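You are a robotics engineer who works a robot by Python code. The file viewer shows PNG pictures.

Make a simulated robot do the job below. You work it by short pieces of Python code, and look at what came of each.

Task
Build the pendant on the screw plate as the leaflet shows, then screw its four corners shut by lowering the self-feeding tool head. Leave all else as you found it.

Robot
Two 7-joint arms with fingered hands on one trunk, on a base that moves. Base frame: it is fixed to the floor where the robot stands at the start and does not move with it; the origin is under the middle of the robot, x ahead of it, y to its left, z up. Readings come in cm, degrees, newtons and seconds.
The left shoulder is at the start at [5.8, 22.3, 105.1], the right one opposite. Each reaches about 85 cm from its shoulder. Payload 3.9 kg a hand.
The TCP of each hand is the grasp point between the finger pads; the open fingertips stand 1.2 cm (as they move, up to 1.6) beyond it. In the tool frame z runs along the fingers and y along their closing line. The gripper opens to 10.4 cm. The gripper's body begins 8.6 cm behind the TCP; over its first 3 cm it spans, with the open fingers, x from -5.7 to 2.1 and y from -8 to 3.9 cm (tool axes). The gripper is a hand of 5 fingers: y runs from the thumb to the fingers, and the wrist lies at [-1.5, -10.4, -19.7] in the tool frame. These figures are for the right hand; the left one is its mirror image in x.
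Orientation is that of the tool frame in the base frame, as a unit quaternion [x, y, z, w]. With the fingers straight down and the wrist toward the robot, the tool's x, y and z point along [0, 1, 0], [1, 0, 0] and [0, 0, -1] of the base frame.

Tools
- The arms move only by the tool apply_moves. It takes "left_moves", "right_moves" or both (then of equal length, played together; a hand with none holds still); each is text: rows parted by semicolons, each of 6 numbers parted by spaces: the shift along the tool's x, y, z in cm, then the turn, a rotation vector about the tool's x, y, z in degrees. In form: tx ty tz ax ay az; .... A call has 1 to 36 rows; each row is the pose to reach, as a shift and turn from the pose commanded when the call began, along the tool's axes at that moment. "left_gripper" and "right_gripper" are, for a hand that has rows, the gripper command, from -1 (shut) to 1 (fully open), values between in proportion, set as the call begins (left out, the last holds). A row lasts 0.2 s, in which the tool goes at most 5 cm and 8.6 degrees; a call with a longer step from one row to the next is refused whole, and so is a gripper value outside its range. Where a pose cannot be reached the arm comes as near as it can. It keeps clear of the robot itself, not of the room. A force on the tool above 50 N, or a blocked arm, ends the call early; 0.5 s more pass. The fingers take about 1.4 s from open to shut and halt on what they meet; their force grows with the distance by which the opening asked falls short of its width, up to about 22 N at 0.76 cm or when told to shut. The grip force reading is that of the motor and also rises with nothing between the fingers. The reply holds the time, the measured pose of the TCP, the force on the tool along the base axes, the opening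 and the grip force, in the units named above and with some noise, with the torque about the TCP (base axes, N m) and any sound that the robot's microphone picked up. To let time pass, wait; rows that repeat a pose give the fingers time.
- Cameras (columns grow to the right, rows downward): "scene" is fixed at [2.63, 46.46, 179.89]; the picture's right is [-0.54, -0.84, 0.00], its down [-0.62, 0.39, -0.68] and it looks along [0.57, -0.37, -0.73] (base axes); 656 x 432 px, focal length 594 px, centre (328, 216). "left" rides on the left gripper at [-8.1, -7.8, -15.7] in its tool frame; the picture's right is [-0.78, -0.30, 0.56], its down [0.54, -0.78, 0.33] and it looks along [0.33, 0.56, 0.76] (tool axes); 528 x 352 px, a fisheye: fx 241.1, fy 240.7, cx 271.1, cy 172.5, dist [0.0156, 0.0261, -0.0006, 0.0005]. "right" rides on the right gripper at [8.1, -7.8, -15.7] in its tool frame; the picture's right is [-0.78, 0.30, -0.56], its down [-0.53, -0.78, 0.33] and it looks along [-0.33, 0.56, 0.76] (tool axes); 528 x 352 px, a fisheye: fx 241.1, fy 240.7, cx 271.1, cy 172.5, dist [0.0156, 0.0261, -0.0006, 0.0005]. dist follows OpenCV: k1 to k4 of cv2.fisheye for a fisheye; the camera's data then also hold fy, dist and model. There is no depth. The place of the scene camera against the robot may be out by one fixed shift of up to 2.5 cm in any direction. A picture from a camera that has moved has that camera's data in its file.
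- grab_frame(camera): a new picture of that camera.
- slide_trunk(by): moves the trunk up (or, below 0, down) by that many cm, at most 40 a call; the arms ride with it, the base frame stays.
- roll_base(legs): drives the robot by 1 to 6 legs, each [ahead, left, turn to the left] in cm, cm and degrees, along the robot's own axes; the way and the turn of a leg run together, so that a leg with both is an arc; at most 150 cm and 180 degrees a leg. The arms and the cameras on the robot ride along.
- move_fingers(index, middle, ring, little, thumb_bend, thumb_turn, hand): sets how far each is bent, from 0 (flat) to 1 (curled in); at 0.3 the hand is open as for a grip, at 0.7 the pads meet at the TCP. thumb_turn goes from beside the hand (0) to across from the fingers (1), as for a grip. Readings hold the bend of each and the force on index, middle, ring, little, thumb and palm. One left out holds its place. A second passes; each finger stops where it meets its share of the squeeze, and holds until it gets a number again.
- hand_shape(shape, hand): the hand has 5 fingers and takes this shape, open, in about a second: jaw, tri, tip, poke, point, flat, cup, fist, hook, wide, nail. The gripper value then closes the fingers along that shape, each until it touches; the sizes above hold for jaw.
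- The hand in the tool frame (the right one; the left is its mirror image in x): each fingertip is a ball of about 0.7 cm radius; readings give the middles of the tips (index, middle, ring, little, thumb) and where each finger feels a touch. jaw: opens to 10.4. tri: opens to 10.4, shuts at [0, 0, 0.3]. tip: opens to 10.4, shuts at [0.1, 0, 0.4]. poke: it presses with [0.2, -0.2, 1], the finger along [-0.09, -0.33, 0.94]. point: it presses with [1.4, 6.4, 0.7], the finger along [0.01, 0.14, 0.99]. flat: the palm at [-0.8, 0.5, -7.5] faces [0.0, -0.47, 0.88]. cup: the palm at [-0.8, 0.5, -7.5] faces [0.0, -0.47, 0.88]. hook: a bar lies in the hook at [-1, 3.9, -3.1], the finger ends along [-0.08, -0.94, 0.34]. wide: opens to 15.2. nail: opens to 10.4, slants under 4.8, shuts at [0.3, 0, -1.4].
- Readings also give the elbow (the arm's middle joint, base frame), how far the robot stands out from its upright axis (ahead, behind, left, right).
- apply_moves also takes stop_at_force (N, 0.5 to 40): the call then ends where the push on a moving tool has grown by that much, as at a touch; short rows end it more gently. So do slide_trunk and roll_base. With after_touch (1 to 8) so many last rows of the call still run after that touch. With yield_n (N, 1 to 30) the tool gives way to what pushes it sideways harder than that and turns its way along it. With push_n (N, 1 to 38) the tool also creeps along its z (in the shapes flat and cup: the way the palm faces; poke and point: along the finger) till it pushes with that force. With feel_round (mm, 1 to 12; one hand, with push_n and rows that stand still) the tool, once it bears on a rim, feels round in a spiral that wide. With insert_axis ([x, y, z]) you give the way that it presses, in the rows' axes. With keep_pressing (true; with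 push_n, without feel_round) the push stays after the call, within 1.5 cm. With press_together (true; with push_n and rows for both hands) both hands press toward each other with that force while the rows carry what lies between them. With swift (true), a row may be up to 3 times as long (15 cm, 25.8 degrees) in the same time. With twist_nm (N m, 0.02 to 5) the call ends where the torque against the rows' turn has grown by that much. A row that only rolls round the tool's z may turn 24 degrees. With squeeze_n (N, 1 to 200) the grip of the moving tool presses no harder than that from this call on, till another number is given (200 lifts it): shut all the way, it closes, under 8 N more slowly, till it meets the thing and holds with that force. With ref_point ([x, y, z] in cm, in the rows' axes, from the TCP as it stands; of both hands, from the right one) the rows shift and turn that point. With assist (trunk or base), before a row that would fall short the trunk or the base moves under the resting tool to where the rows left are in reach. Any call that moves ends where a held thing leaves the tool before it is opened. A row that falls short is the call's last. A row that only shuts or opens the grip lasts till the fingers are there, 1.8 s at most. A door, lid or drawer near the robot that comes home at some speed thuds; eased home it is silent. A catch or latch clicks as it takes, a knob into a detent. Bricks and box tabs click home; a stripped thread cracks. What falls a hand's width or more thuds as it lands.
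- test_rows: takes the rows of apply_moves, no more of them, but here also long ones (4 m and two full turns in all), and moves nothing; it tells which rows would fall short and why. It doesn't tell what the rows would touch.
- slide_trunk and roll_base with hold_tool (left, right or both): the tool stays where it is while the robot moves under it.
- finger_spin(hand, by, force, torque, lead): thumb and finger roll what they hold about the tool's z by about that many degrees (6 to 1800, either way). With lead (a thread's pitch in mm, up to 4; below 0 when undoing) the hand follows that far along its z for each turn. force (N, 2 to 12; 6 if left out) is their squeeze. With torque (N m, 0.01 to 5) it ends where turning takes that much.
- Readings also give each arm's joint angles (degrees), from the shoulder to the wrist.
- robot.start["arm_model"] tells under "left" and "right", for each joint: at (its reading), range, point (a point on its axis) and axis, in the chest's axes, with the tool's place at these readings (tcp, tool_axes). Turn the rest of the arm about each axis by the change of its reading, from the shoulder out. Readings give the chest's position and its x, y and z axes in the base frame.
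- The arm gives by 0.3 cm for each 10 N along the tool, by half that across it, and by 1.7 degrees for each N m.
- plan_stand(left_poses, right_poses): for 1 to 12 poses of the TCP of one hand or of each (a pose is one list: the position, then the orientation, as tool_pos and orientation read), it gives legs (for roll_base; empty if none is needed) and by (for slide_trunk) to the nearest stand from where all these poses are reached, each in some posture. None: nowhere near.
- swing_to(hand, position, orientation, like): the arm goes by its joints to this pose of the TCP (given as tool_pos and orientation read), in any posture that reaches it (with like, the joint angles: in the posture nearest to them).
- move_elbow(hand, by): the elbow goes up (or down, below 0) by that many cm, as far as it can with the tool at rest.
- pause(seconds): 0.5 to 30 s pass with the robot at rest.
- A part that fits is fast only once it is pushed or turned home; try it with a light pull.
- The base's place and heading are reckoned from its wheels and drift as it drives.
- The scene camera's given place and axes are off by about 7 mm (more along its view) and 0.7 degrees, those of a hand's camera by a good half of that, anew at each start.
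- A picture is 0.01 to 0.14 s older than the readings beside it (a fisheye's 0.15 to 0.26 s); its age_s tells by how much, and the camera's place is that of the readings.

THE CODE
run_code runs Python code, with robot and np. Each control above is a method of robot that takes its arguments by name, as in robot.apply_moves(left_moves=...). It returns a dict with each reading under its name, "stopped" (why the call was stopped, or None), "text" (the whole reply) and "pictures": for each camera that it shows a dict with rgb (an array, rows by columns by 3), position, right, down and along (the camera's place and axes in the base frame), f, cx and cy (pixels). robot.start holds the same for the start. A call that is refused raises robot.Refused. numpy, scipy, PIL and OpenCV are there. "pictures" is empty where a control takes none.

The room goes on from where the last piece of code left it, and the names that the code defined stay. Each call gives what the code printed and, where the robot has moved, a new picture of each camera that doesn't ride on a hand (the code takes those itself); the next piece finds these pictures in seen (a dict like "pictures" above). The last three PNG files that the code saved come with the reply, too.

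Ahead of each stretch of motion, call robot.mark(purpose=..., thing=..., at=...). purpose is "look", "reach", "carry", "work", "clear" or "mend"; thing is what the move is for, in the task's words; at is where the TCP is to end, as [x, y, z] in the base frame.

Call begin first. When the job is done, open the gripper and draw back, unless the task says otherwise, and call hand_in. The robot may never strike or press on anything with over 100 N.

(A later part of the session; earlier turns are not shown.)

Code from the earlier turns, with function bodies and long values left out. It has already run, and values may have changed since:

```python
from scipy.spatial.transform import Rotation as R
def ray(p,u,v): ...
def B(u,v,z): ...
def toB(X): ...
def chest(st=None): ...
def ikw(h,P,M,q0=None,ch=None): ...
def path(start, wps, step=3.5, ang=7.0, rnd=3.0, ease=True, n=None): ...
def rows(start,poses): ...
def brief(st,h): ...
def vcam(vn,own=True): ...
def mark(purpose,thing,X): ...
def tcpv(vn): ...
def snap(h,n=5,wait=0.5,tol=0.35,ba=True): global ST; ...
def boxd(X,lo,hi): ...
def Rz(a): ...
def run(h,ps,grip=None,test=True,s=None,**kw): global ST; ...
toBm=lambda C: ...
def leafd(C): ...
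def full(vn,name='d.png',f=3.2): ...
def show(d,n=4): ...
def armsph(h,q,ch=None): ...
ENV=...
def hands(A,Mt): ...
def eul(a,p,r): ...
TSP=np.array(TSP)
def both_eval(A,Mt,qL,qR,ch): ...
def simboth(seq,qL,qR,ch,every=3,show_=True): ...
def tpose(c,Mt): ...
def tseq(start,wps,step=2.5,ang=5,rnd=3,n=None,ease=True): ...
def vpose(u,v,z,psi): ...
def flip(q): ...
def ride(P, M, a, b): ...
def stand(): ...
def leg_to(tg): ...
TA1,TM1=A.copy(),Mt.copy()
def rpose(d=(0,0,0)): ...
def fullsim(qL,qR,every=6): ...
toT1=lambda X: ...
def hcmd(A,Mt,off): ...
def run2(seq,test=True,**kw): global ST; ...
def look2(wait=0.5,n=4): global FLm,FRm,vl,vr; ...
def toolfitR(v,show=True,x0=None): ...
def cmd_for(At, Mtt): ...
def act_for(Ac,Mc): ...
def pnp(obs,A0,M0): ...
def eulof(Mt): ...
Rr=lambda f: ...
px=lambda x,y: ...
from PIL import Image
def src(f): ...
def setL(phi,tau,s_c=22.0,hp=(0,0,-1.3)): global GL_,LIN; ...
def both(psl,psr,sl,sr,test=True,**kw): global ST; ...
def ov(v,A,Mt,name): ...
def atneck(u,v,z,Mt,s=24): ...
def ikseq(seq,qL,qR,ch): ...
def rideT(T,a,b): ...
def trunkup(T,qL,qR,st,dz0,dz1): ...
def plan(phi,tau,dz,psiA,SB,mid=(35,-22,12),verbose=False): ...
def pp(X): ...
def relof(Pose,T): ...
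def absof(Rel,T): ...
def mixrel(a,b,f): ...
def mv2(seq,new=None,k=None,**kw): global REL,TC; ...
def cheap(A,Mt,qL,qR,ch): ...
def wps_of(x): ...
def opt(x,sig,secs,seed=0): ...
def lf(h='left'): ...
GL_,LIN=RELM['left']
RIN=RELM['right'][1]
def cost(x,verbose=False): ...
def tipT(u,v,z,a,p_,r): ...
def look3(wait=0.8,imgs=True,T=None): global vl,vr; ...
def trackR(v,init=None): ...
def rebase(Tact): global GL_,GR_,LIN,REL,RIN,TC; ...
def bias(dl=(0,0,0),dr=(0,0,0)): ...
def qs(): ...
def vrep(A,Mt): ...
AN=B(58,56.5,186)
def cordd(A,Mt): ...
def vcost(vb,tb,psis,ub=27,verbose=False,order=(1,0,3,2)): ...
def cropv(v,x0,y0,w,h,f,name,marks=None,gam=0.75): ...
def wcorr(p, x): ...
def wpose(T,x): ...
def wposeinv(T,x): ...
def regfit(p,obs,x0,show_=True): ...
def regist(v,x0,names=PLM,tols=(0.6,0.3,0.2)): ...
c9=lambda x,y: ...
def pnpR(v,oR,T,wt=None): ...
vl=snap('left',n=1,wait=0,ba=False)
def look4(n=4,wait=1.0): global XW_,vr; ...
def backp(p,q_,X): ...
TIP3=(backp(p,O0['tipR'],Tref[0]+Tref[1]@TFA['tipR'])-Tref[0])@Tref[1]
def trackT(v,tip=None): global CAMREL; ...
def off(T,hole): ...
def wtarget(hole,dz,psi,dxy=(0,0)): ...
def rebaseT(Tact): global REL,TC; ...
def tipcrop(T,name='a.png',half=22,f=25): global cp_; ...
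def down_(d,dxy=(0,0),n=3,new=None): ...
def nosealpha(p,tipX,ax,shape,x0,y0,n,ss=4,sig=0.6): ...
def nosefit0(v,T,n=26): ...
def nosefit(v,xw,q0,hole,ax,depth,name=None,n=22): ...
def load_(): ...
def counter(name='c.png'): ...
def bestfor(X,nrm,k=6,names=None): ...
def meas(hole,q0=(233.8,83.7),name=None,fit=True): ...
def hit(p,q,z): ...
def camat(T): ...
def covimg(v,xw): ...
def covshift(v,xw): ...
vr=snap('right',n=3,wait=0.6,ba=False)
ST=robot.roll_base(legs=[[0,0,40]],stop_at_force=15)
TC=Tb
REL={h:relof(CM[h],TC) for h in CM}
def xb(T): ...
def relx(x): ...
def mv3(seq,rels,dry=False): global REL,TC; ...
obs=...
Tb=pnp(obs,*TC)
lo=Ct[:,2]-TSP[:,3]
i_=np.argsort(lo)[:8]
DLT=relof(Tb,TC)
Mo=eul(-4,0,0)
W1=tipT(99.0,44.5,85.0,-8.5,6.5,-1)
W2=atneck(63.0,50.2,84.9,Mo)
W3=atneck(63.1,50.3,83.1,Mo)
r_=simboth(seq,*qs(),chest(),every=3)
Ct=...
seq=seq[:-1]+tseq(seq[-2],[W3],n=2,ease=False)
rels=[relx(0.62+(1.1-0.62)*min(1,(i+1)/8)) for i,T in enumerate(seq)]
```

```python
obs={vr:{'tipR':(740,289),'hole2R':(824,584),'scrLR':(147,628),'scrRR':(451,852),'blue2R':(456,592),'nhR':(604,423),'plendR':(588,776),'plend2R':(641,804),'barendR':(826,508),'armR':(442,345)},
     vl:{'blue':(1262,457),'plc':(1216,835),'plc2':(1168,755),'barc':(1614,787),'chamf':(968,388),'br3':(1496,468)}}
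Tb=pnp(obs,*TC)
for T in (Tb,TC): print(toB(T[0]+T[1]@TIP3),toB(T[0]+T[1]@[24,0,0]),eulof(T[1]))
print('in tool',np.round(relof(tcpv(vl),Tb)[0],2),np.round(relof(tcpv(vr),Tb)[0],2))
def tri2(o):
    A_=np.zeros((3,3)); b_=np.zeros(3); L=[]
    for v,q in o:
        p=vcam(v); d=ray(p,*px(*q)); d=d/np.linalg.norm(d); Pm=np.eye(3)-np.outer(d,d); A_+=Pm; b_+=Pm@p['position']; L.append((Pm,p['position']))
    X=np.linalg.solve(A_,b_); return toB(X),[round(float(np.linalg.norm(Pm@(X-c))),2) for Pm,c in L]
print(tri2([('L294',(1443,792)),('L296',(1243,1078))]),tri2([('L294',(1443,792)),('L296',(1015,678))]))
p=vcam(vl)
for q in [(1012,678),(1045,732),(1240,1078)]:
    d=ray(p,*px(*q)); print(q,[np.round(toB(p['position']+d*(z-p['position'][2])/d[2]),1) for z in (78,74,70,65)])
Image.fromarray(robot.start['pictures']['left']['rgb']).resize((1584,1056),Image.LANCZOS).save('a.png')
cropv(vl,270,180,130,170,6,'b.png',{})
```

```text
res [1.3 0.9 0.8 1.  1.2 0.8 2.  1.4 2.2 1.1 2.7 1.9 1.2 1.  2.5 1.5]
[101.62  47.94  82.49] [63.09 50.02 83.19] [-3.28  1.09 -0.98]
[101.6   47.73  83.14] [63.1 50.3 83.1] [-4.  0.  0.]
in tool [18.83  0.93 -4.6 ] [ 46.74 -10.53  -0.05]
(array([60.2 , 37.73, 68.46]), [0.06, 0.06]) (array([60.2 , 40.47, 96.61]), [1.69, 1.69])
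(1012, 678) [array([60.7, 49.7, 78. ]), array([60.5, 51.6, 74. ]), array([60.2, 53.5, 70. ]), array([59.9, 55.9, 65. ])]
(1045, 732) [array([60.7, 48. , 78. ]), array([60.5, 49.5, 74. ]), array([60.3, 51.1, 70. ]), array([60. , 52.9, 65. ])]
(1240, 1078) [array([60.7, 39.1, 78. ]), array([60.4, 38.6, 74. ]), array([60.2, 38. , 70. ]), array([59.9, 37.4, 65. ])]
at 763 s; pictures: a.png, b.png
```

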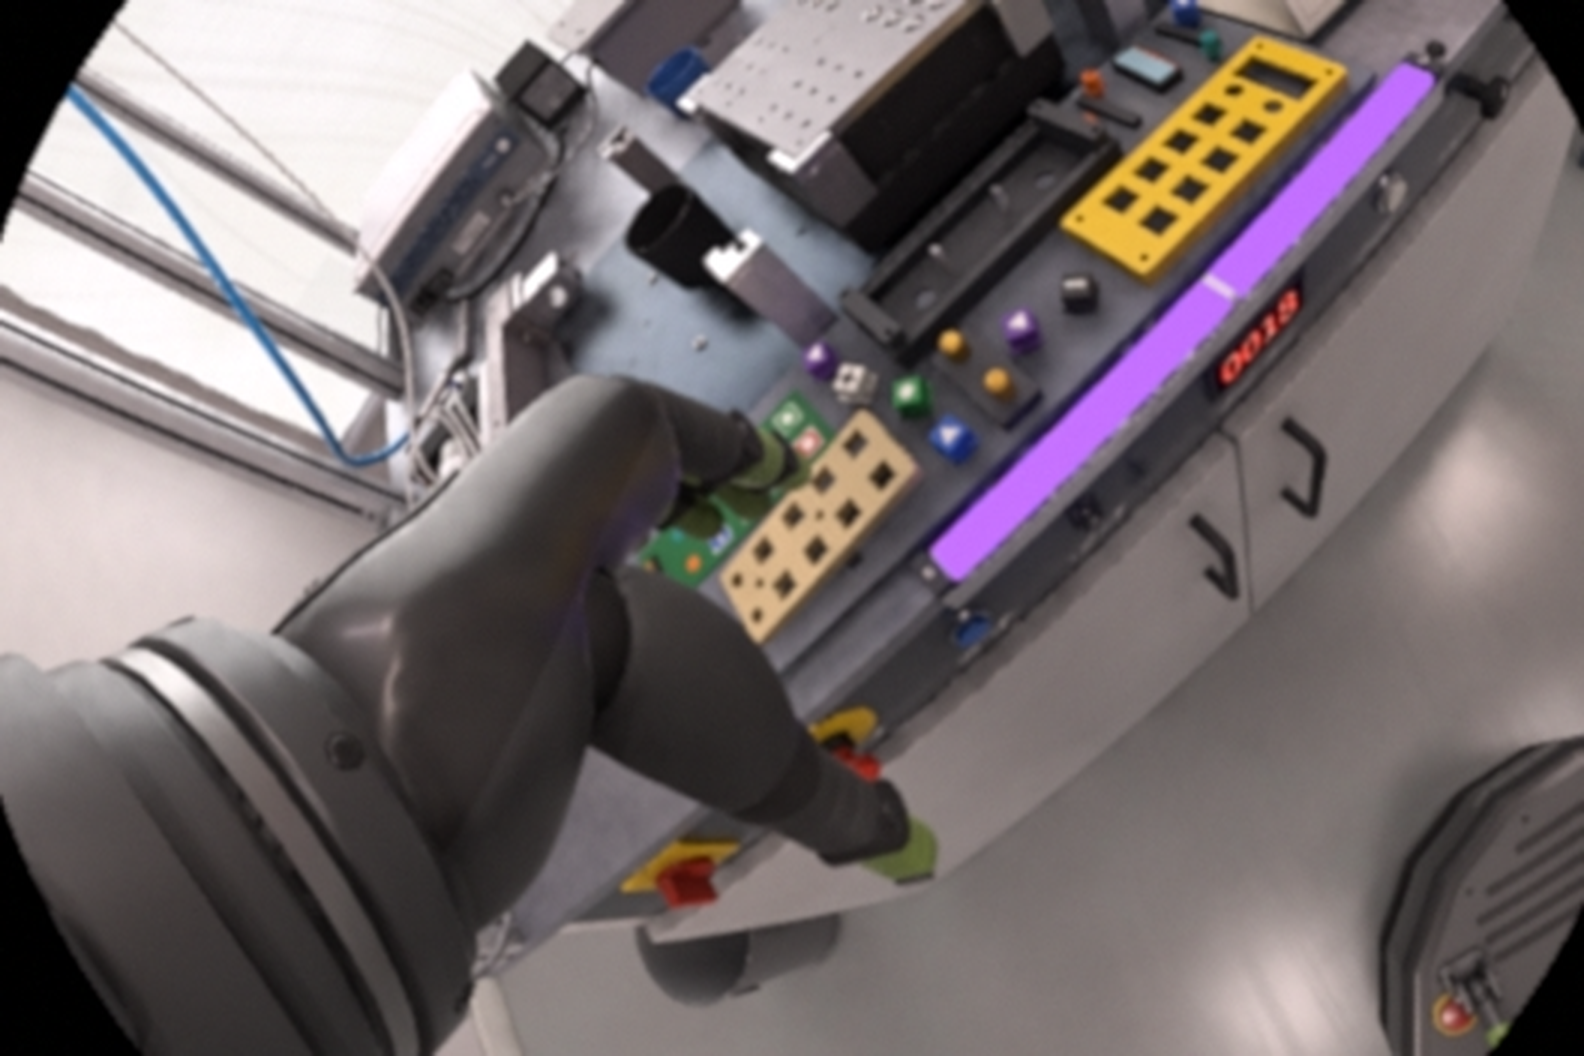

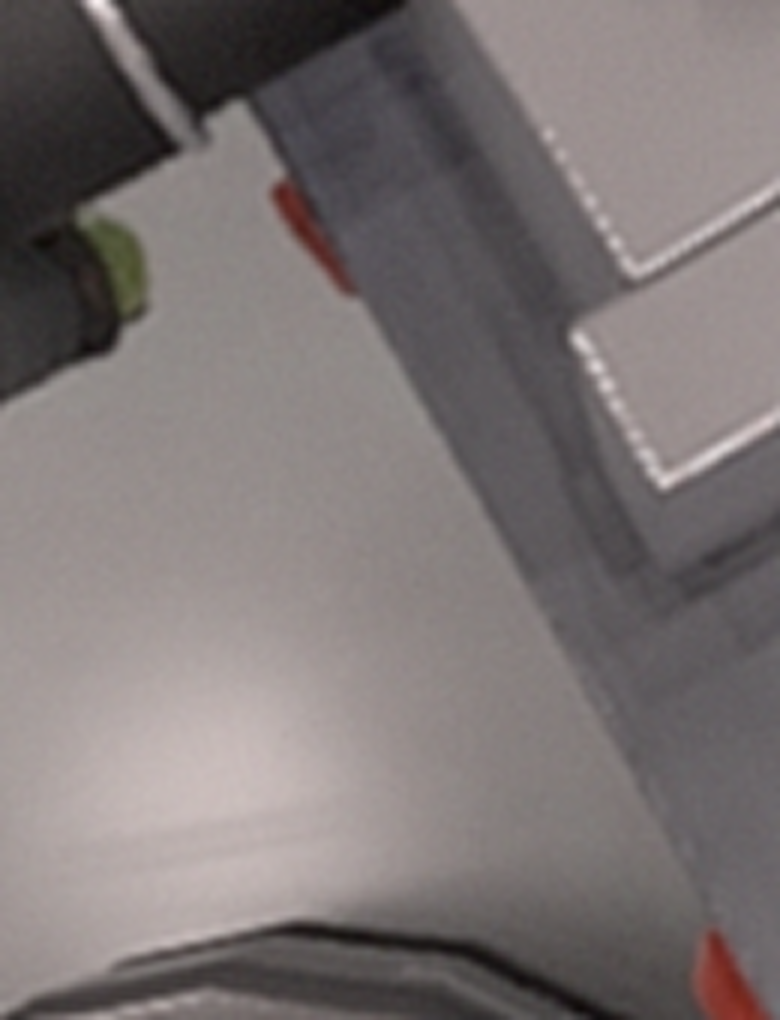

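```python
CL=absof(REL['left'],TC); CR=absof(REL['right'],TC)
GRn=relof(tcpv(vr),Tb)
# first place of the head, in today's readings
Tg=(TA1.copy(),eul(-9.74,0,0))
Pg=absof(GRn,Tg); print('right now',toB(tcpv(vr)[0]),'goal',toB(Pg[0]))
qR=qs()[1]; ch=chest(); print('chest',toB(ch[0]),ST['trunk travel left (down, up)'])
Tf=(Tb[0].copy(),eul(-3.3,0,0)); Tf=atneck(63.09,50.02,82.75,eul(-3.3,0,0))
for T in tseq(Tf,[Tg],step=5,ang=5,ease=False):
    P,M=absof(GRn,T); qR,e=ikw('right',P,M,qR,ch); C,Rr_=armsph('right',qR,ch); Cb=toBm(C); Ct=toBm(T[0]+TSP[:,:3]@T[1].T)
    d={'R'+k:(boxd(Cb,*b)-Rr_).min() for k,b in ENV.items()}; d.update({'T'+k:(boxd(Ct,*b)-TSP[:,3]).min() for k,b in ENV.items() if k!='bench'})
    print(np.round(toB(P),1),np.round(qR),round(e,1),{k:round(float(x),1) for k,x in show(d,5).items()})
ps=[absof(GRn,T) for T in tseq(Tf,[Tg],step=2.5,ang=5,ease=False)]
print(robot.test_rows(right_moves=rows(CR,ps))['text'])
```

```text
right now [85.19 38.2  82.88] goal [111.09  36.26  82.7 ]
chest [ 25.12  15.41 121.87] [-33.3, 5.9]
[89.5 37.9 82.7] [  83.   25. -122.   76. -155.   54.  -45.] 0.0 {'Ttray': 2.5, 'TwallL': 3.2, 'TpostCL': 5.6, 'Tcup': 6.5, 'RpostL': 8.8}
[93.8 37.5 82.7] [  82.   24. -122.   67. -151.   47.  -49.] 0.0 {'Ttray': 2.8, 'TwallL': 3.2, 'TpostCL': 5.0, 'Tcup': 5.7, 'Rcup': 8.3}
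[98.2 37.2 82.7] [  81.   21. -122.   54. -146.   40.  -56.] 0.0 {'TwallL': 3.2, 'Ttray': 3.3, 'TpostCL': 4.1, 'Tcup': 5.4, 'Rcup': 6.7}
[102.5  36.9  82.7] [  78.   16. -122.   37. -135.   31.  -68.] 0.0 {'TpostCL': 3.1, 'TwallL': 3.3, 'Ttray': 4.7, 'Tcup': 5.5, 'Rcup': 6.4}
[106.8  36.6  82.7] [  71.    6. -115.    7. -113.   22.  -99.] 1.1 {'TpostCL': 2.3, 'TwallL': 3.3, 'Rcup': 6.0, 'Tpsu': 6.8, 'Tcup': 7.4}
[111.1  36.3  82.7] [  72.   10. -120.   11. -117.   20.  -89.] 4.2 {'Tpsu': 2.4, 'TpostCL': 3.0, 'TwallL': 3.1, 'Rcup': 5.4, 'TpostFL': 8.7}
right hand would fall short: row 9, 10, 11 (row 9: the arm is stretched; short by 0.9 cm and 0.0 degrees; the last pose is in reach with the trunk moved by -20.0 cm; with assist the robot looks for a place from which the rows are in reach)
right fingertips at the last pose, as now bent (base frame): [[104.1, 60.8, 83.3], [104.2, 59.3, 82.8], [102.2, 57.3, 82.0], [102.2, 55.2, 82.7], [96.6, 59.5, 81.7]]
at 763 s; pictures: scene
```

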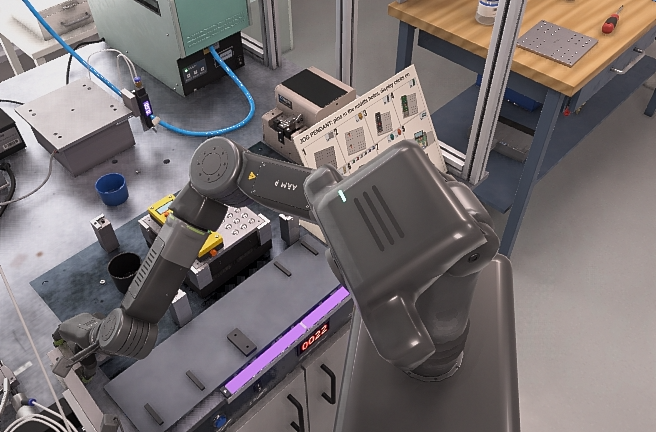

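```python
s0=robot.start; print({k:s0[k] for k in s0 if 'chest' in k or 'trunk' in k or 'tool_pos' in k or 'orient' in k})
x,y,hd=ST['robot x, y, heading']; Rb=Rz(hd); cp0=np.array(s0['chest position']); cR0=np.array(s0['chest axes']).T
print(np.round(chest()[1],2),np.round(np.array(ST['chest axes']).T,2))
chL=(np.array([x,y,0])+Rb@cp0,Rb@cR0); print('low chest',toB(chL[0]))
qR=qs()[1]
for f in np.linspace(0,1,6):
    c=(ch[0]+(chL[0]-ch[0])*f,chL[1] if f>.5 else ch[1]); qR,e=ikw('right',*absof(GRn,Tf),qR,c)
for T in [Tf]+tseq(Tf,[Tg],step=5,ang=5,ease=False):
    P,M=absof(GRn,T); qR,e=ikw('right',P,M,qR,chL); C,Rr_=armsph('right',qR,chL); Cb=toBm(C)
    d={'R'+k:(boxd(Cb,*b)-Rr_).min() for k,b in ENV.items()}; d['leaf']=(leafd(C)-Rr_).min()
    print(np.round(toB(P),1),np.round(qR),round(e,1),{k:round(float(x),1) for k,x in show(d,4).items()})
for nm,Pl,yaw in (('a',B(53,39,97),-20),('b',B(52,38,99),-35)):
    Ml=Rz(yaw)@CL[1]; qL=qs()[0]
    for P,M in path(CL,[(CL[0]+B(-0.5,0,10),CL[1]),(Pl,Ml)],3,6,3,True,None): qL,e=ikw('left',P,M,qL,ch)
    C,Rl=armsph('left',qL,ch); q1=qL.copy(); el=toBm(C)[[2,4,6,8]]
    for f in np.linspace(0,1,6):
        c=(ch[0]+(chL[0]-ch[0])*f,chL[1] if f>.5 else ch[1]); qL,e2=ikw('left',Pl,Ml,qL,c)
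    C,Rl=armsph('left',qL,chL); print(nm,np.round(q1),round(e,1),np.round(qL),round(e2,1)); print(np.round(el).tolist(),np.round(toBm(C)[[2,4,6,8]]).tolist())
```

```text
{'left_tool_pos': [48.49, 35.49, 94.5], 'left_orientation': [0.707, 0.707, -0.001, 0.0], 'right_tool_pos': [55.48, -7.98, 102.16], 'right_orientation': [0.707, 0.707, -0.001, -0.001], 'trunk travel left (down, up)': [-17.5, 21.6], 'chest position': [2.17, 0.13, 105.73], 'chest axes': [[0.9857, -0.0002, -0.1686], [0.0, 1.0, -0.0011], [0.1686, 0.0011, 0.9857]]}
[[ 0.68 -0.73  0.01]
 [ 0.73  0.68  0.01]
 [-0.02  0.    1.  ]] [[ 0.68 -0.73  0.01]
 [ 0.73  0.68  0.01]
 [-0.02  0.    1.  ]]
low chest [ 28.83  18.11 105.73]
[85.2 38.2 82.7] [ 110.   36. -115.  110. -143.   75.  -52.] 0.0 {'Rtray': 8.8, 'RpostL': 9.1, 'Rpend': 9.2, 'Rbench': 9.6}
[89.5 37.9 82.7] [ 110.   37. -116.  103. -142.   69.  -56.] 0.0 {'RpostL': 8.1, 'Rpend': 8.3, 'Rtray': 9.1, 'Rbench': 9.5}
[93.8 37.5 82.7] [ 109.   38. -116.   95. -140.   64.  -60.] 0.0 {'Rpend': 7.5, 'RpostL': 7.7, 'Rcup': 8.3, 'Rbench': 9.5}
[98.2 37.2 82.7] [ 108.   37. -116.   86. -138.   58.  -65.] 0.0 {'Rcup': 6.7, 'Rpend': 6.8, 'RpostL': 7.7, 'Rfixt': 9.4}
[102.5  36.9  82.7] [ 107.   35. -116.   76. -134.   53.  -71.] 0.0 {'Rcup': 6.4, 'Rpend': 6.5, 'RpostL': 8.2, 'Rfixt': 9.4}
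[106.8  36.6  82.7] [ 105.   32. -115.   63. -129.   47.  -78.] 0.0 {'Rcup': 6.3, 'Rpend': 6.3, 'RpostL': 8.5, 'Rfixt': 9.1}
[111.1  36.3  82.7] [ 102.   27. -114.   47. -121.   42.  -89.] 0.0 {'Rpend': 6.1, 'Rcup': 6.7, 'Rfixt': 8.7, 'RpostL': 8.7}
a [  91.   16. -105.  133.   51. -109.  149.] 0.0 [ 124.   15.  -83.  136.   87. -113.  149.] 0.0
[[41.0, 42.0, 118.0], [39.0, 54.0, 120.0], [32.0, 54.0, 122.0], [21.0, 42.0, 122.0]] [[42.0, 43.0, 117.0], [40.0, 55.0, 118.0], [34.0, 55.0, 115.0], [24.0, 44.0, 109.0]]
b [  96.   21. -105.  139.   48. -100.  138.] 0.0 [ 120.   19.  -73.  140.   85. -113.  134.] 0.0
[[39.0, 44.0, 120.0], [37.0, 56.0, 123.0], [31.0, 55.0, 124.0], [21.0, 42.0, 122.0]] [[40.0, 44.0, 117.0], [39.0, 57.0, 117.0], [34.0, 57.0, 114.0], [24.0, 44.0, 108.0]]
at 763 s; pictures: none, as the robot has not moved
```

```python
def cordclear(C,Rl,A):
    d=AN-A; t=np.clip((C-A)@d/(d@d),0,1); return (np.linalg.norm(C-(A+t[:,None]*d),axis=1)-Rl).min()
C,Rl=armsph('left',qs()[0],ch); print('now',round(cordclear(C,Rl,Tf[0]),1))
for Pl,yaw in ((B(57,40,92),0),(B(58,38,92),-15),(B(60,38,93),-30),(B(57,36,92),-25),(B(62,36,94),-20)):
    Ml=Rz(yaw)@CL[1]; qL=qs()[0]
    for P,M in path(CL,[(CL[0]+B(-0.5,0,10),CL[1]),(Pl,Ml)],3,6,3,True,None): qL,e=ikw('left',P,M,qL,ch)
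    C,Rl=armsph('left',qL,ch); q1=qL.copy(); c1=cordclear(C,Rl,Tf[0])
    for f in np.linspace(0,1,6):
        c=(ch[0]+(chL[0]-ch[0])*f,chL[1] if f>.5 else ch[1]); qL,e2=ikw('left',Pl,Ml,qL,c)
    C,Rl=armsph('left',qL,chL); c2=[round(float(cordclear(C,Rl,T[0])),1) for T in [Tf]+tseq(Tf,[Tg],step=9,ease=False)]
    Cr,Rr_=armsph('right',ikw('right',*absof(GRn,Tf),np.array([110,36,-115,110,-143,75,-52.]),chL)[0],chL)
    print(toB(Pl),yaw,np.round(q1),round(c1,1),np.round(qL),round(e2,1),c2,'LR',round(float((np.linalg.norm(C[:,None]-Cr[None],axis=2)-Rl[:,None]-Rr_[None]).min()),1))
```

```text
now -3.6
[57. 40. 92.] 0 [  83.    9. -105.  114.   52. -113.  158.] -2.4 [ 122.    7.  -96.  123.   87. -112.  164.] 0.0 [-4.0, 1.5, 7.8, 14.0] LR 6.3
[58. 38. 92.] -15 [  85.    9. -108.  117.   46. -106.  149.] -2.0 [ 118.    8.  -92.  127.   77. -112.  152.] 0.0 [-4.8, 1.2, 7.7, 14.1] LR 7.6
[60. 38. 93.] -30 [  89.   13. -109.  119.   42.  -94.  136.] -1.1 [ 111.   13.  -86.  128.   67. -110.  132.] 0.0 [-3.2, 2.0, 8.3, 14.8] LR 8.6
[57. 36. 92.] -25 [  86.    9. -110.  122.   43. -102.  145.] -1.5 [ 116.    8.  -89.  131.   74. -111.  147.] 0.0 [-4.8, 1.5, 8.0, 14.5] LR 9.7
[62. 36. 94.] -20 [  88.    5. -105.  111.   48. -102.  141.] -1.8 [ 115.    5.  -88.  118.   73. -112.  141.] 0.0 [-3.1, -0.0, 6.3, 12.7] LR 6.1
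at 763 s; pictures: none, as the robot has not moved
```

```python
CL2=(CL[0]+B(0.15,0,-0.7),CL[1]); CR2=(CR[0]+B(-0.15,0,-0.45),CR[1])
mark('carry','tool head',CL2[0])
both(path(CL,[CL2],n=2,ease=False),path(CR,[CR2],n=2,ease=False),CL,CR); CL,CR=CL2,CR2
FLz=ST['left_contact_force'][2]
if abs(FLz)<5:
    mark('clear','tool head',CL[0])
    ST=robot.move_fingers(hand='left',index=0.47,middle=0.47,ring=0.47,little=0.47,thumb_bend=0.42); lf(); brief(ST,'left'); brief(ST,'right')
vl=snap('left',n=1,wait=0,ba=False); full(vl,'a.png')
```

```text
left t 763.5 B [57.84 51.25 78.16] yaw 83.5 zax [ 0.18  0.04 -0.98] F [-4.69  0.55 -0.3 ] T [ 0.08  0.04 -0.72] w 0.41 gf 18.7 ff [0.0, 0.0, 1.6, 12.0, 22.8, 0.0]
   q [73.9, 19.3, -117.4, 98.5, 33.7, -89.3, 150.2] elbow [ 34.82  60.33 111.92] tips [-0.59, -0.63, -1.47] [-0.34, -1.21, 0.31] stopped: None
right t 763.5 B [85.16 38.18 82.7 ] yaw 0.4 zax [ 0.18  0.31 -0.94] F [ 8.61 -3.17 -2.2 ] T [ 0.21 -0.12  0.29] w 6.28 gf 24.9 ff [12.1, 5.9, 4.1, 6.9, 20.6, 0.0]
   q [83.2, 24.8, -122.5, 84.2, -155.5, 60.3, -43.1] elbow [ 72.31   6.18 116.54] tips [0.38, 3.95, 0.41] [0.19, -3.89, 0.29] stopped: None
Traceback (most recent call last):
  File "code412", line 7, in <module>
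    ST=robot.move_fingers(hand='left',index=0.47,middle=0.47,ring=0.47,little=0.47,thumb_bend=0.42); lf(); brief(ST,'left'); brief(ST,'right')
                                                                                                     ~~^^
  File "code334", line 1, in lf
    def lf(h='left'): print(h,'bend',ST[h+'_bend'],'ff',ST[h+'_finger forces'],'\n tips',ST[h+'_fingertips'],'\n touch',ST[h+'_touch'])
                                                                                                                        ~~^^^^^^^^^^^^
KeyError: 'left_touch'
at 765 s; pictures: scene
```

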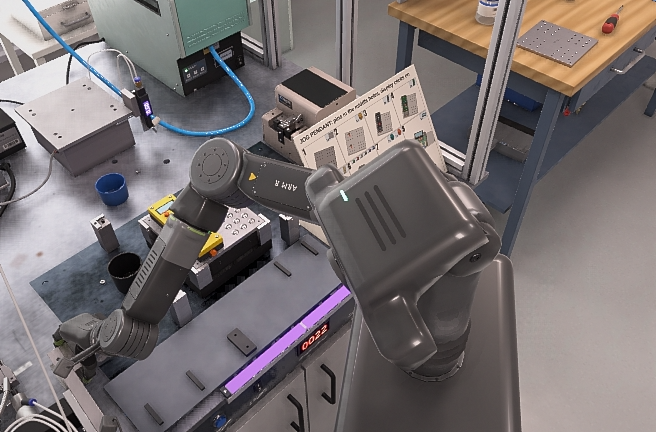

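```python
brief(ST,'left'); brief(ST,'right'); print(ST['left_bend'],ST['left_fingertips'])
vl=snap('left',n=1,wait=0,ba=False); vr=snap('right',n=1,wait=0,ba=False); ov(vl,*Tf,'a.png'); ov(vr,*Tf,'b.png')
P,M=tcpv(vl)
for p_ in ST['left_fingertips']: print(np.round((P+M@np.array(p_)-Tf[0])@Tf[1],1),toB(P+M@np.array(p_)))
```

```text
left t 764.9 B [58.01 51.11 77.74] yaw 84.4 zax [ 0.18  0.04 -0.98] F [1.12 0.88 2.1 ] T [-0.06  0.18 -0.1 ] w 5.82 gf 1.6 ff [0.1, 0.0, 0.0, 0.0, 0.0, 2.6]
   q [73.2, 18.7, -117.0, 97.1, 34.2, -89.2, 150.4] elbow [ 34.91  60.47 111.15] tips [-0.59, 2.92, 0.11] [0.52, -4.33, 0.27] stopped: None
right t 764.9 B [85.16 38.17 82.7 ] yaw 0.7 zax [ 0.18  0.31 -0.94] F [ 6.99 -3.11 -3.2 ] T [ 0.18 -0.1   0.22] w 6.28 gf 25.0 ff [11.7, 6.0, 3.9, 7.0, 20.8, 0.0]
   q [83.2, 24.7, -122.5, 84.3, -155.4, 60.3, -43.1] elbow [ 72.31   6.18 116.54] tips [0.38, 3.95, 0.41] [0.19, -3.89, 0.29] stopped: None
[0.54, 0.62, 0.61, 0.5, 0.45, 1.0] [[-0.59, 2.92, 0.11], [1.13, 1.88, 0.3], [2.59, 1.98, -0.07], [4.41, 3.65, -1.27], [0.52, -4.33, 0.27]]
L298 landmarks 0 TCP [58.02 51.13 77.7 ] yaw 84.55 zax [0.1791, 0.0439] VD None F [1.12 0.88 2.1 ] w 5.82
R299 landmarks 0 TCP [85.19 38.15 82.74] yaw 0.68 zax [0.1755, 0.308] VD None F [ 6.99 -3.11 -3.2 ] w 6.28
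[19.6  3.7 -4.9] [58.89 53.98 77.87]
[17.9  2.8 -5.4] [57.14 53.13 77.32]
[16.4  2.9 -5.3] [55.66 53.37 77.44]
[14.4  4.6 -4.3] [53.82 55.16 78.41]
[18.2 -3.5 -5.7] [57.15 46.9  77.08]
at 765 s; pictures: a.png, b.png
```

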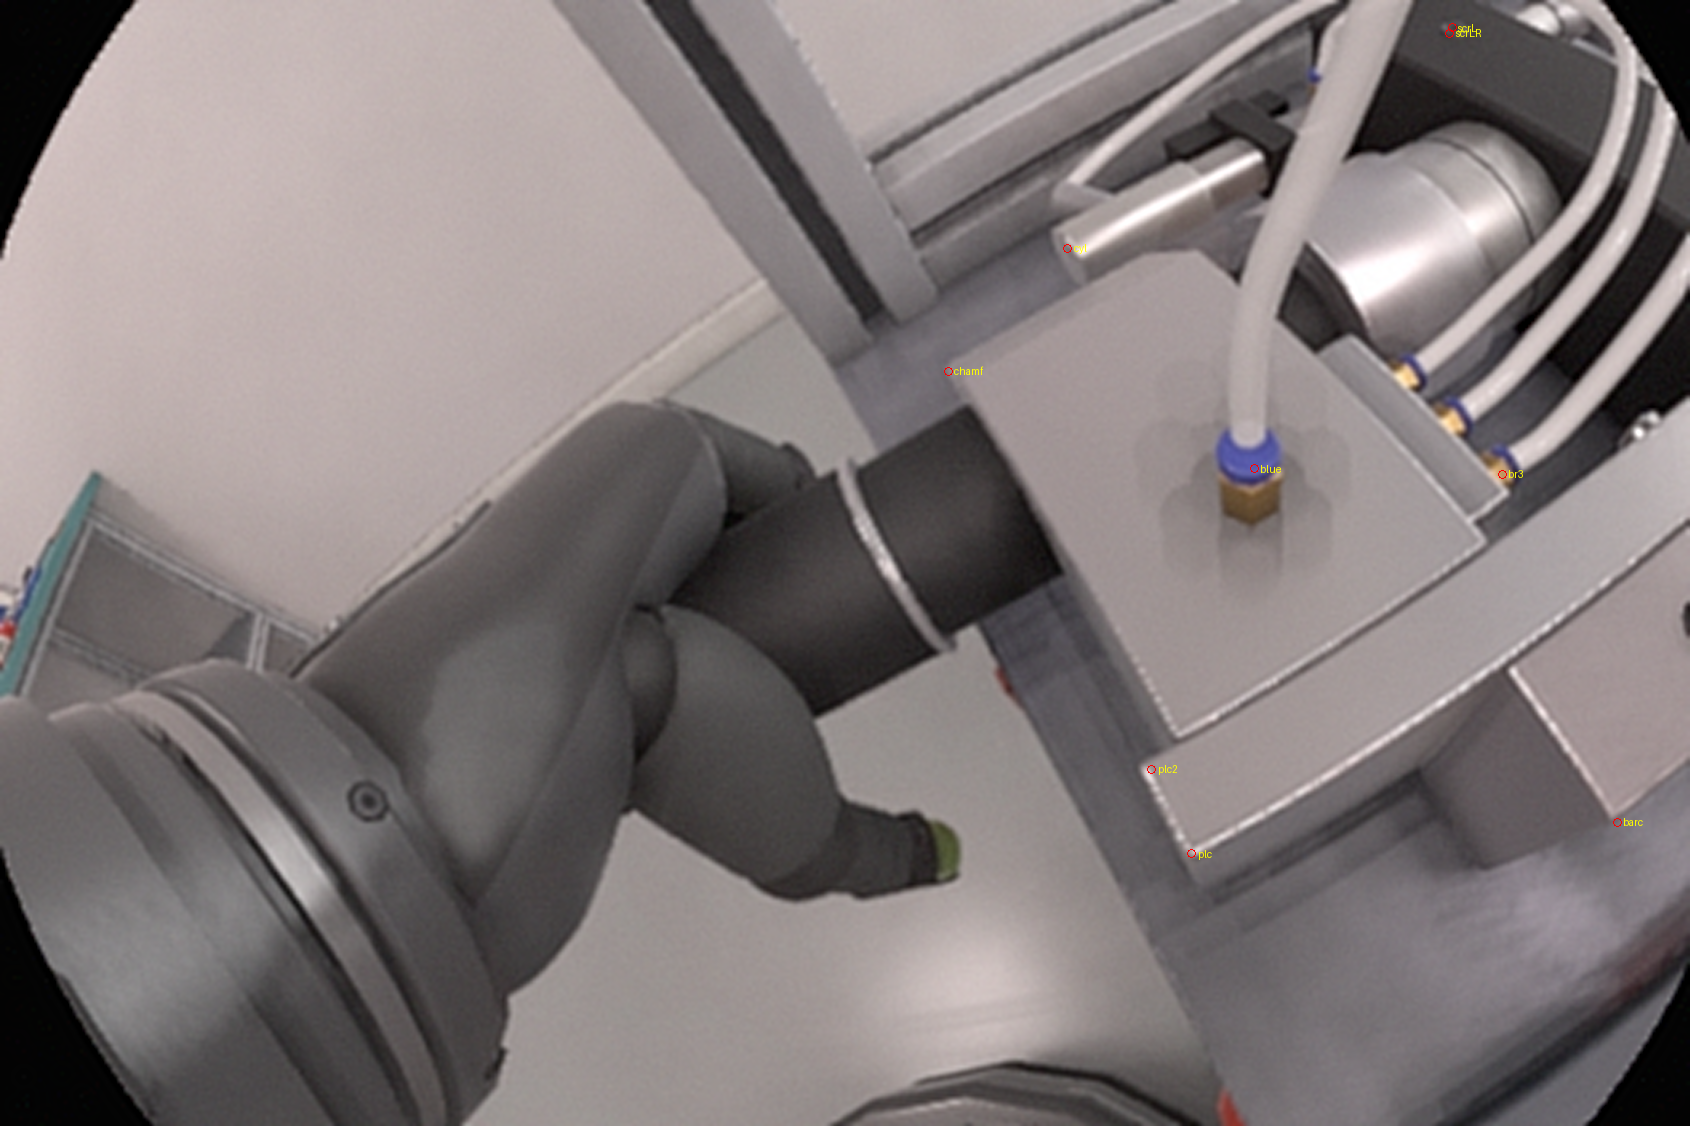

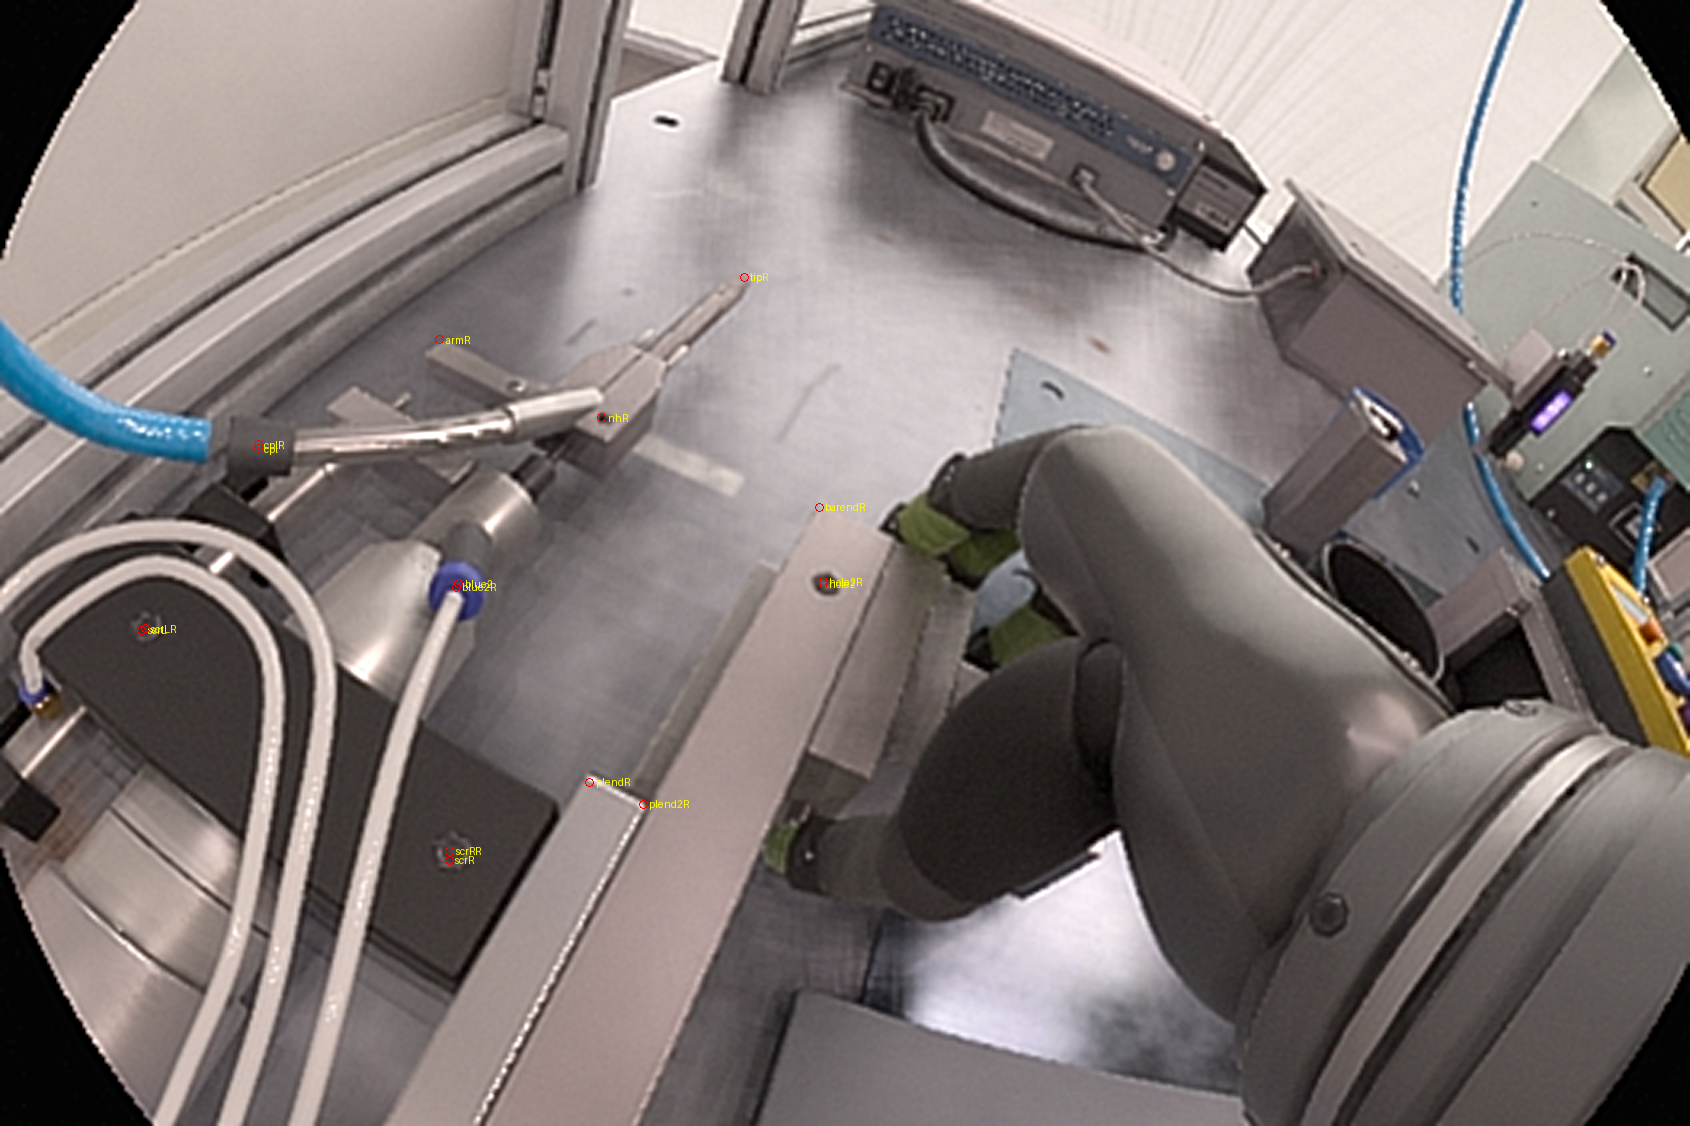

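```python
PL2=(B(60,38,93),Rz(-30)@CL[1])
ps=path(CL,[(CL[0]+B(-0.3,0.1,11),CL[1]),PL2],2.5,6,2.5,True,None); print([np.round(toB(p_[0]),1).tolist() for p_ in ps])
mark('clear','tool head',PL2[0])
run('left',ps,s=CL); CL=PL2; brief(ST,'right')
vl=snap('left',n=1,wait=0,ba=False); vr=snap('right',n=1,wait=0,ba=False); ov(vl,*Tf,'a.png')
```

```text
[[57.9, 51.4, 78.7], [57.9, 51.4, 81.1], [57.8, 51.4, 83.5], [57.7, 51.4, 85.9], [57.8, 51.0, 87.9], [58.0, 49.5, 89.2], [58.4, 47.2, 90.0], [58.8, 44.9, 90.7], [59.2, 42.7, 91.5], [59.6, 40.4, 92.2], [59.9, 38.7, 92.8], [60.0, 38.0, 93.0]]
left t 768.6 B [60.22 37.93 92.82] yaw 54.6 zax [ 0.18 -0.05 -0.98] F [ 0.15 -0.24  1.1 ] T [-0.03  0.01  0.01] w 6.56 gf 0.0 ff [0.0, 0.1, 0.0, 0.0, 0.1, 0.1]
   q [89.5, 11.9, -109.9, 118.6, 42.1, -93.8, 136.2] elbow [ 39.57  58.49 120.68] tips [-0.55, 3.66, 0.37] [0.52, -4.33, 0.27] stopped: None
right t 768.6 B [85.16 38.17 82.69] yaw 0.5 zax [ 0.18  0.3  -0.94] F [ 6.86 -4.11 -2.4 ] T [ 0.16 -0.1   0.28] w 6.28 gf 25.1 ff [11.9, 5.9, 3.7, 7.1, 20.8, 0.1]
   q [83.1, 24.7, -122.5, 84.3, -155.4, 60.4, -43.1] elbow [ 72.35   6.12 116.95] tips [0.38, 3.95, 0.41] [0.19, -3.89, 0.29] stopped: None
L300 landmarks 0 TCP [60.22 37.91 92.85] yaw 54.58 zax [0.1777, -0.0513] VD None F [ 0.15 -0.24  1.1 ] w 6.56
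R301 landmarks 0 TCP [85.19 38.15 82.73] yaw 0.61 zax [0.175, 0.3065] VD None F [ 6.86 -4.11 -2.4 ] w 6.28
at 769 s; pictures: scene, a.png
```

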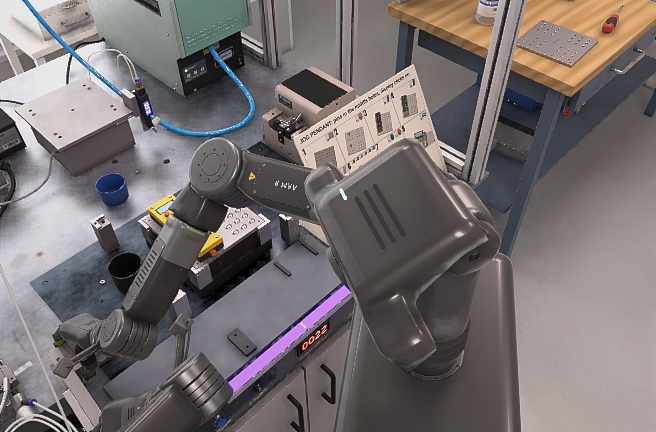

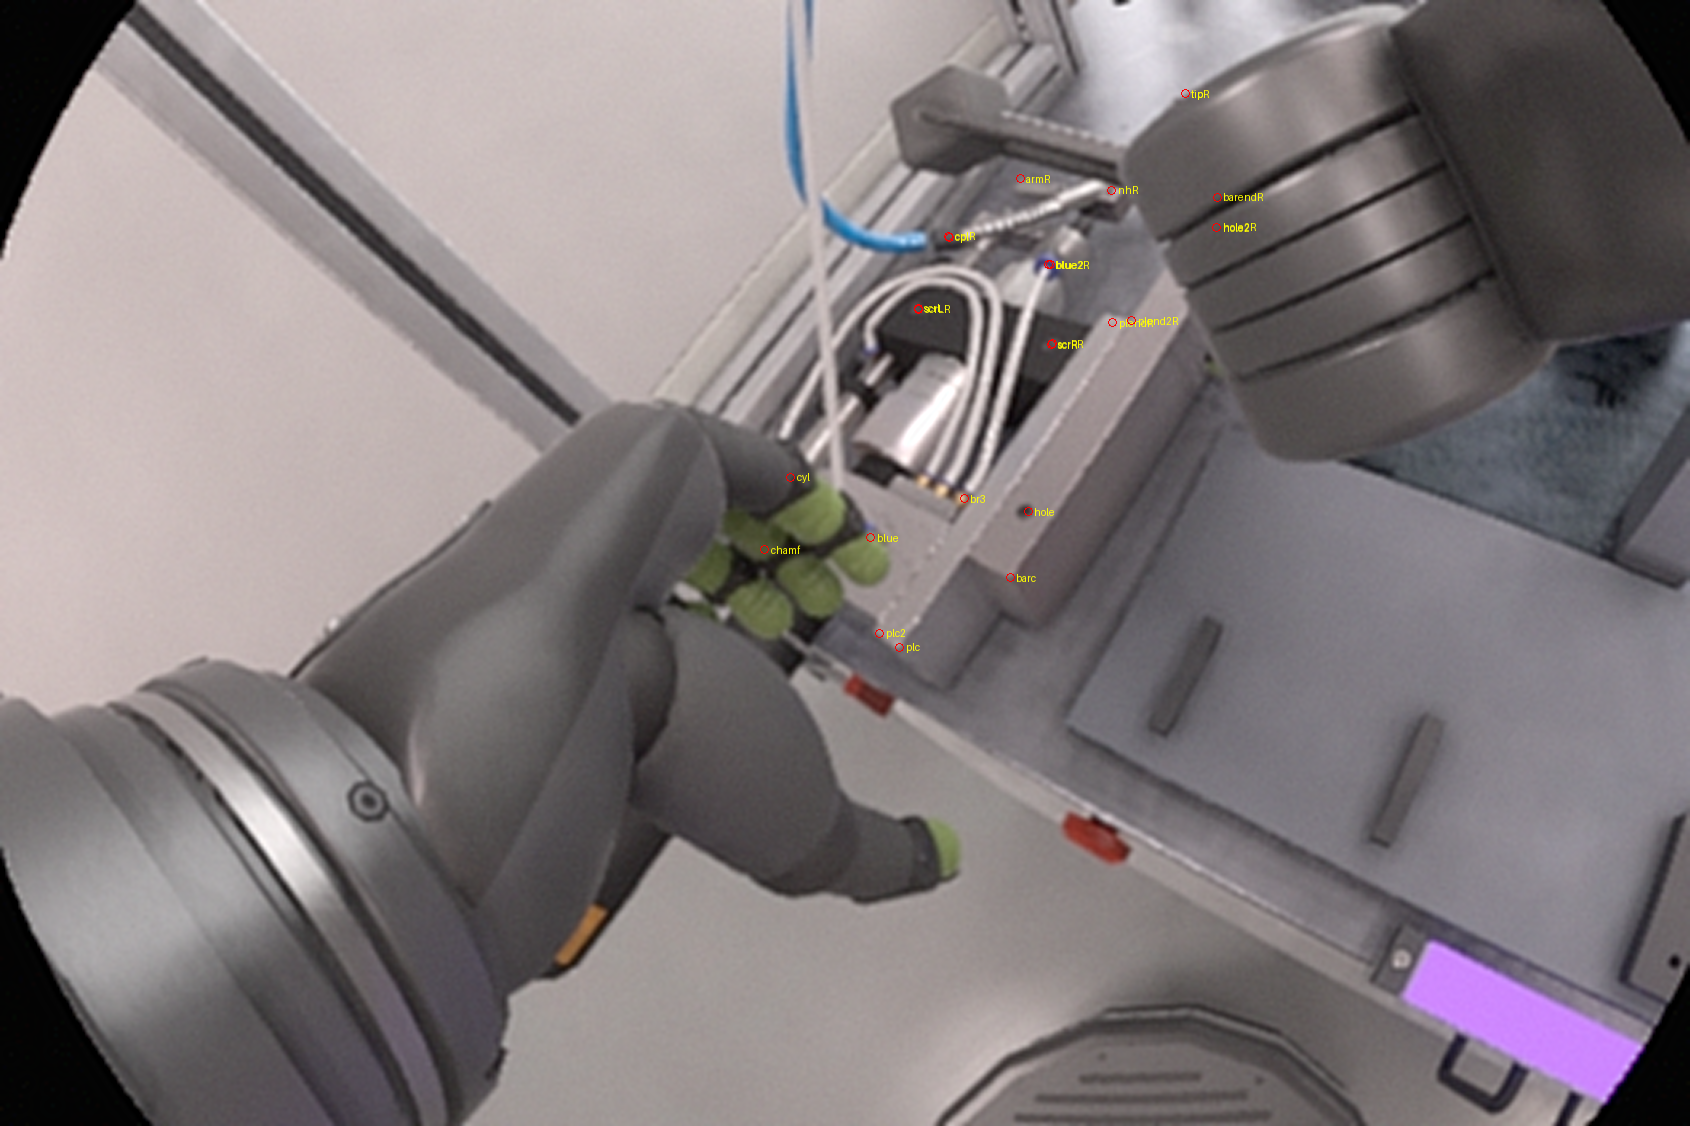

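```python
Tg2=(B(66.4,54.1,82.75),eul(-9.4,0,0)); GC=relof(CR,Tf)
Tm=(Tf[0]+(Tg2[0]-Tf[0])*0.5,eul(-5.6,0,0)); Tm=atneck(76.8,50.0,82.75,eul(-6.0,0,0))
ps=[absof(GC,T) for T in tseq(Tf,[Tm],step=1.5,ang=2)]; print(len(ps))
mark('carry','tool head',ps[-1][0])
run('right',ps,s=CR); CR=ps[-1]; brief(ST,'left')
vr=snap('right',n=1,wait=0,ba=False); vl=snap('left',n=1,wait=0,ba=False); ov(vl,*Tm,'a.png'); ov(vr,*Tm,'b.png')
```

```text
11
right t 771.2 B [97.22 37.82 82.75] yaw -0.2 zax [ 0.16  0.3  -0.94] F [-9.74  0.45 -1.5 ] T [0.02 0.31 0.6 ] w 6.24 gf 22.5 ff [5.6, 0.8, 3.0, 8.6, 27.6, 0.0]
   q [80.8, 21.5, -121.5, 54.9, -142.4, 38.6, -60.6] elbow [ 71.72   8.12 115.58] tips [0.54, 3.07, 0.4] [0.01, -4.56, 0.31] stopped: None
left t 771.2 B [60.14 37.9  92.71] yaw 54.6 zax [ 0.18 -0.05 -0.98] F [ 0.65  0.16 -0.1 ] T [-0.01  0.03  0.02] w 6.56 gf 0.0 ff [0.0, 0.1, 0.1, 0.0, 0.1, 0.1]
   q [89.4, 11.9, -109.9, 118.4, 42.1, -93.6, 136.1] elbow [ 39.57  58.49 120.68] tips [-0.55, 3.66, 0.37] [0.52, -4.33, 0.27] stopped: None
R302 landmarks 0 TCP [97.32 37.7  82.76] yaw -0.29 zax [0.1638, 0.3021] VD None F [-9.74  0.45 -1.5 ] w 6.24
L303 landmarks 0 TCP [60.14 37.91 92.74] yaw 54.53 zax [0.1786, -0.0521] VD None F [ 0.65  0.16 -0.1 ] w 6.56
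at 772 s; pictures: scene, a.png, b.png
```

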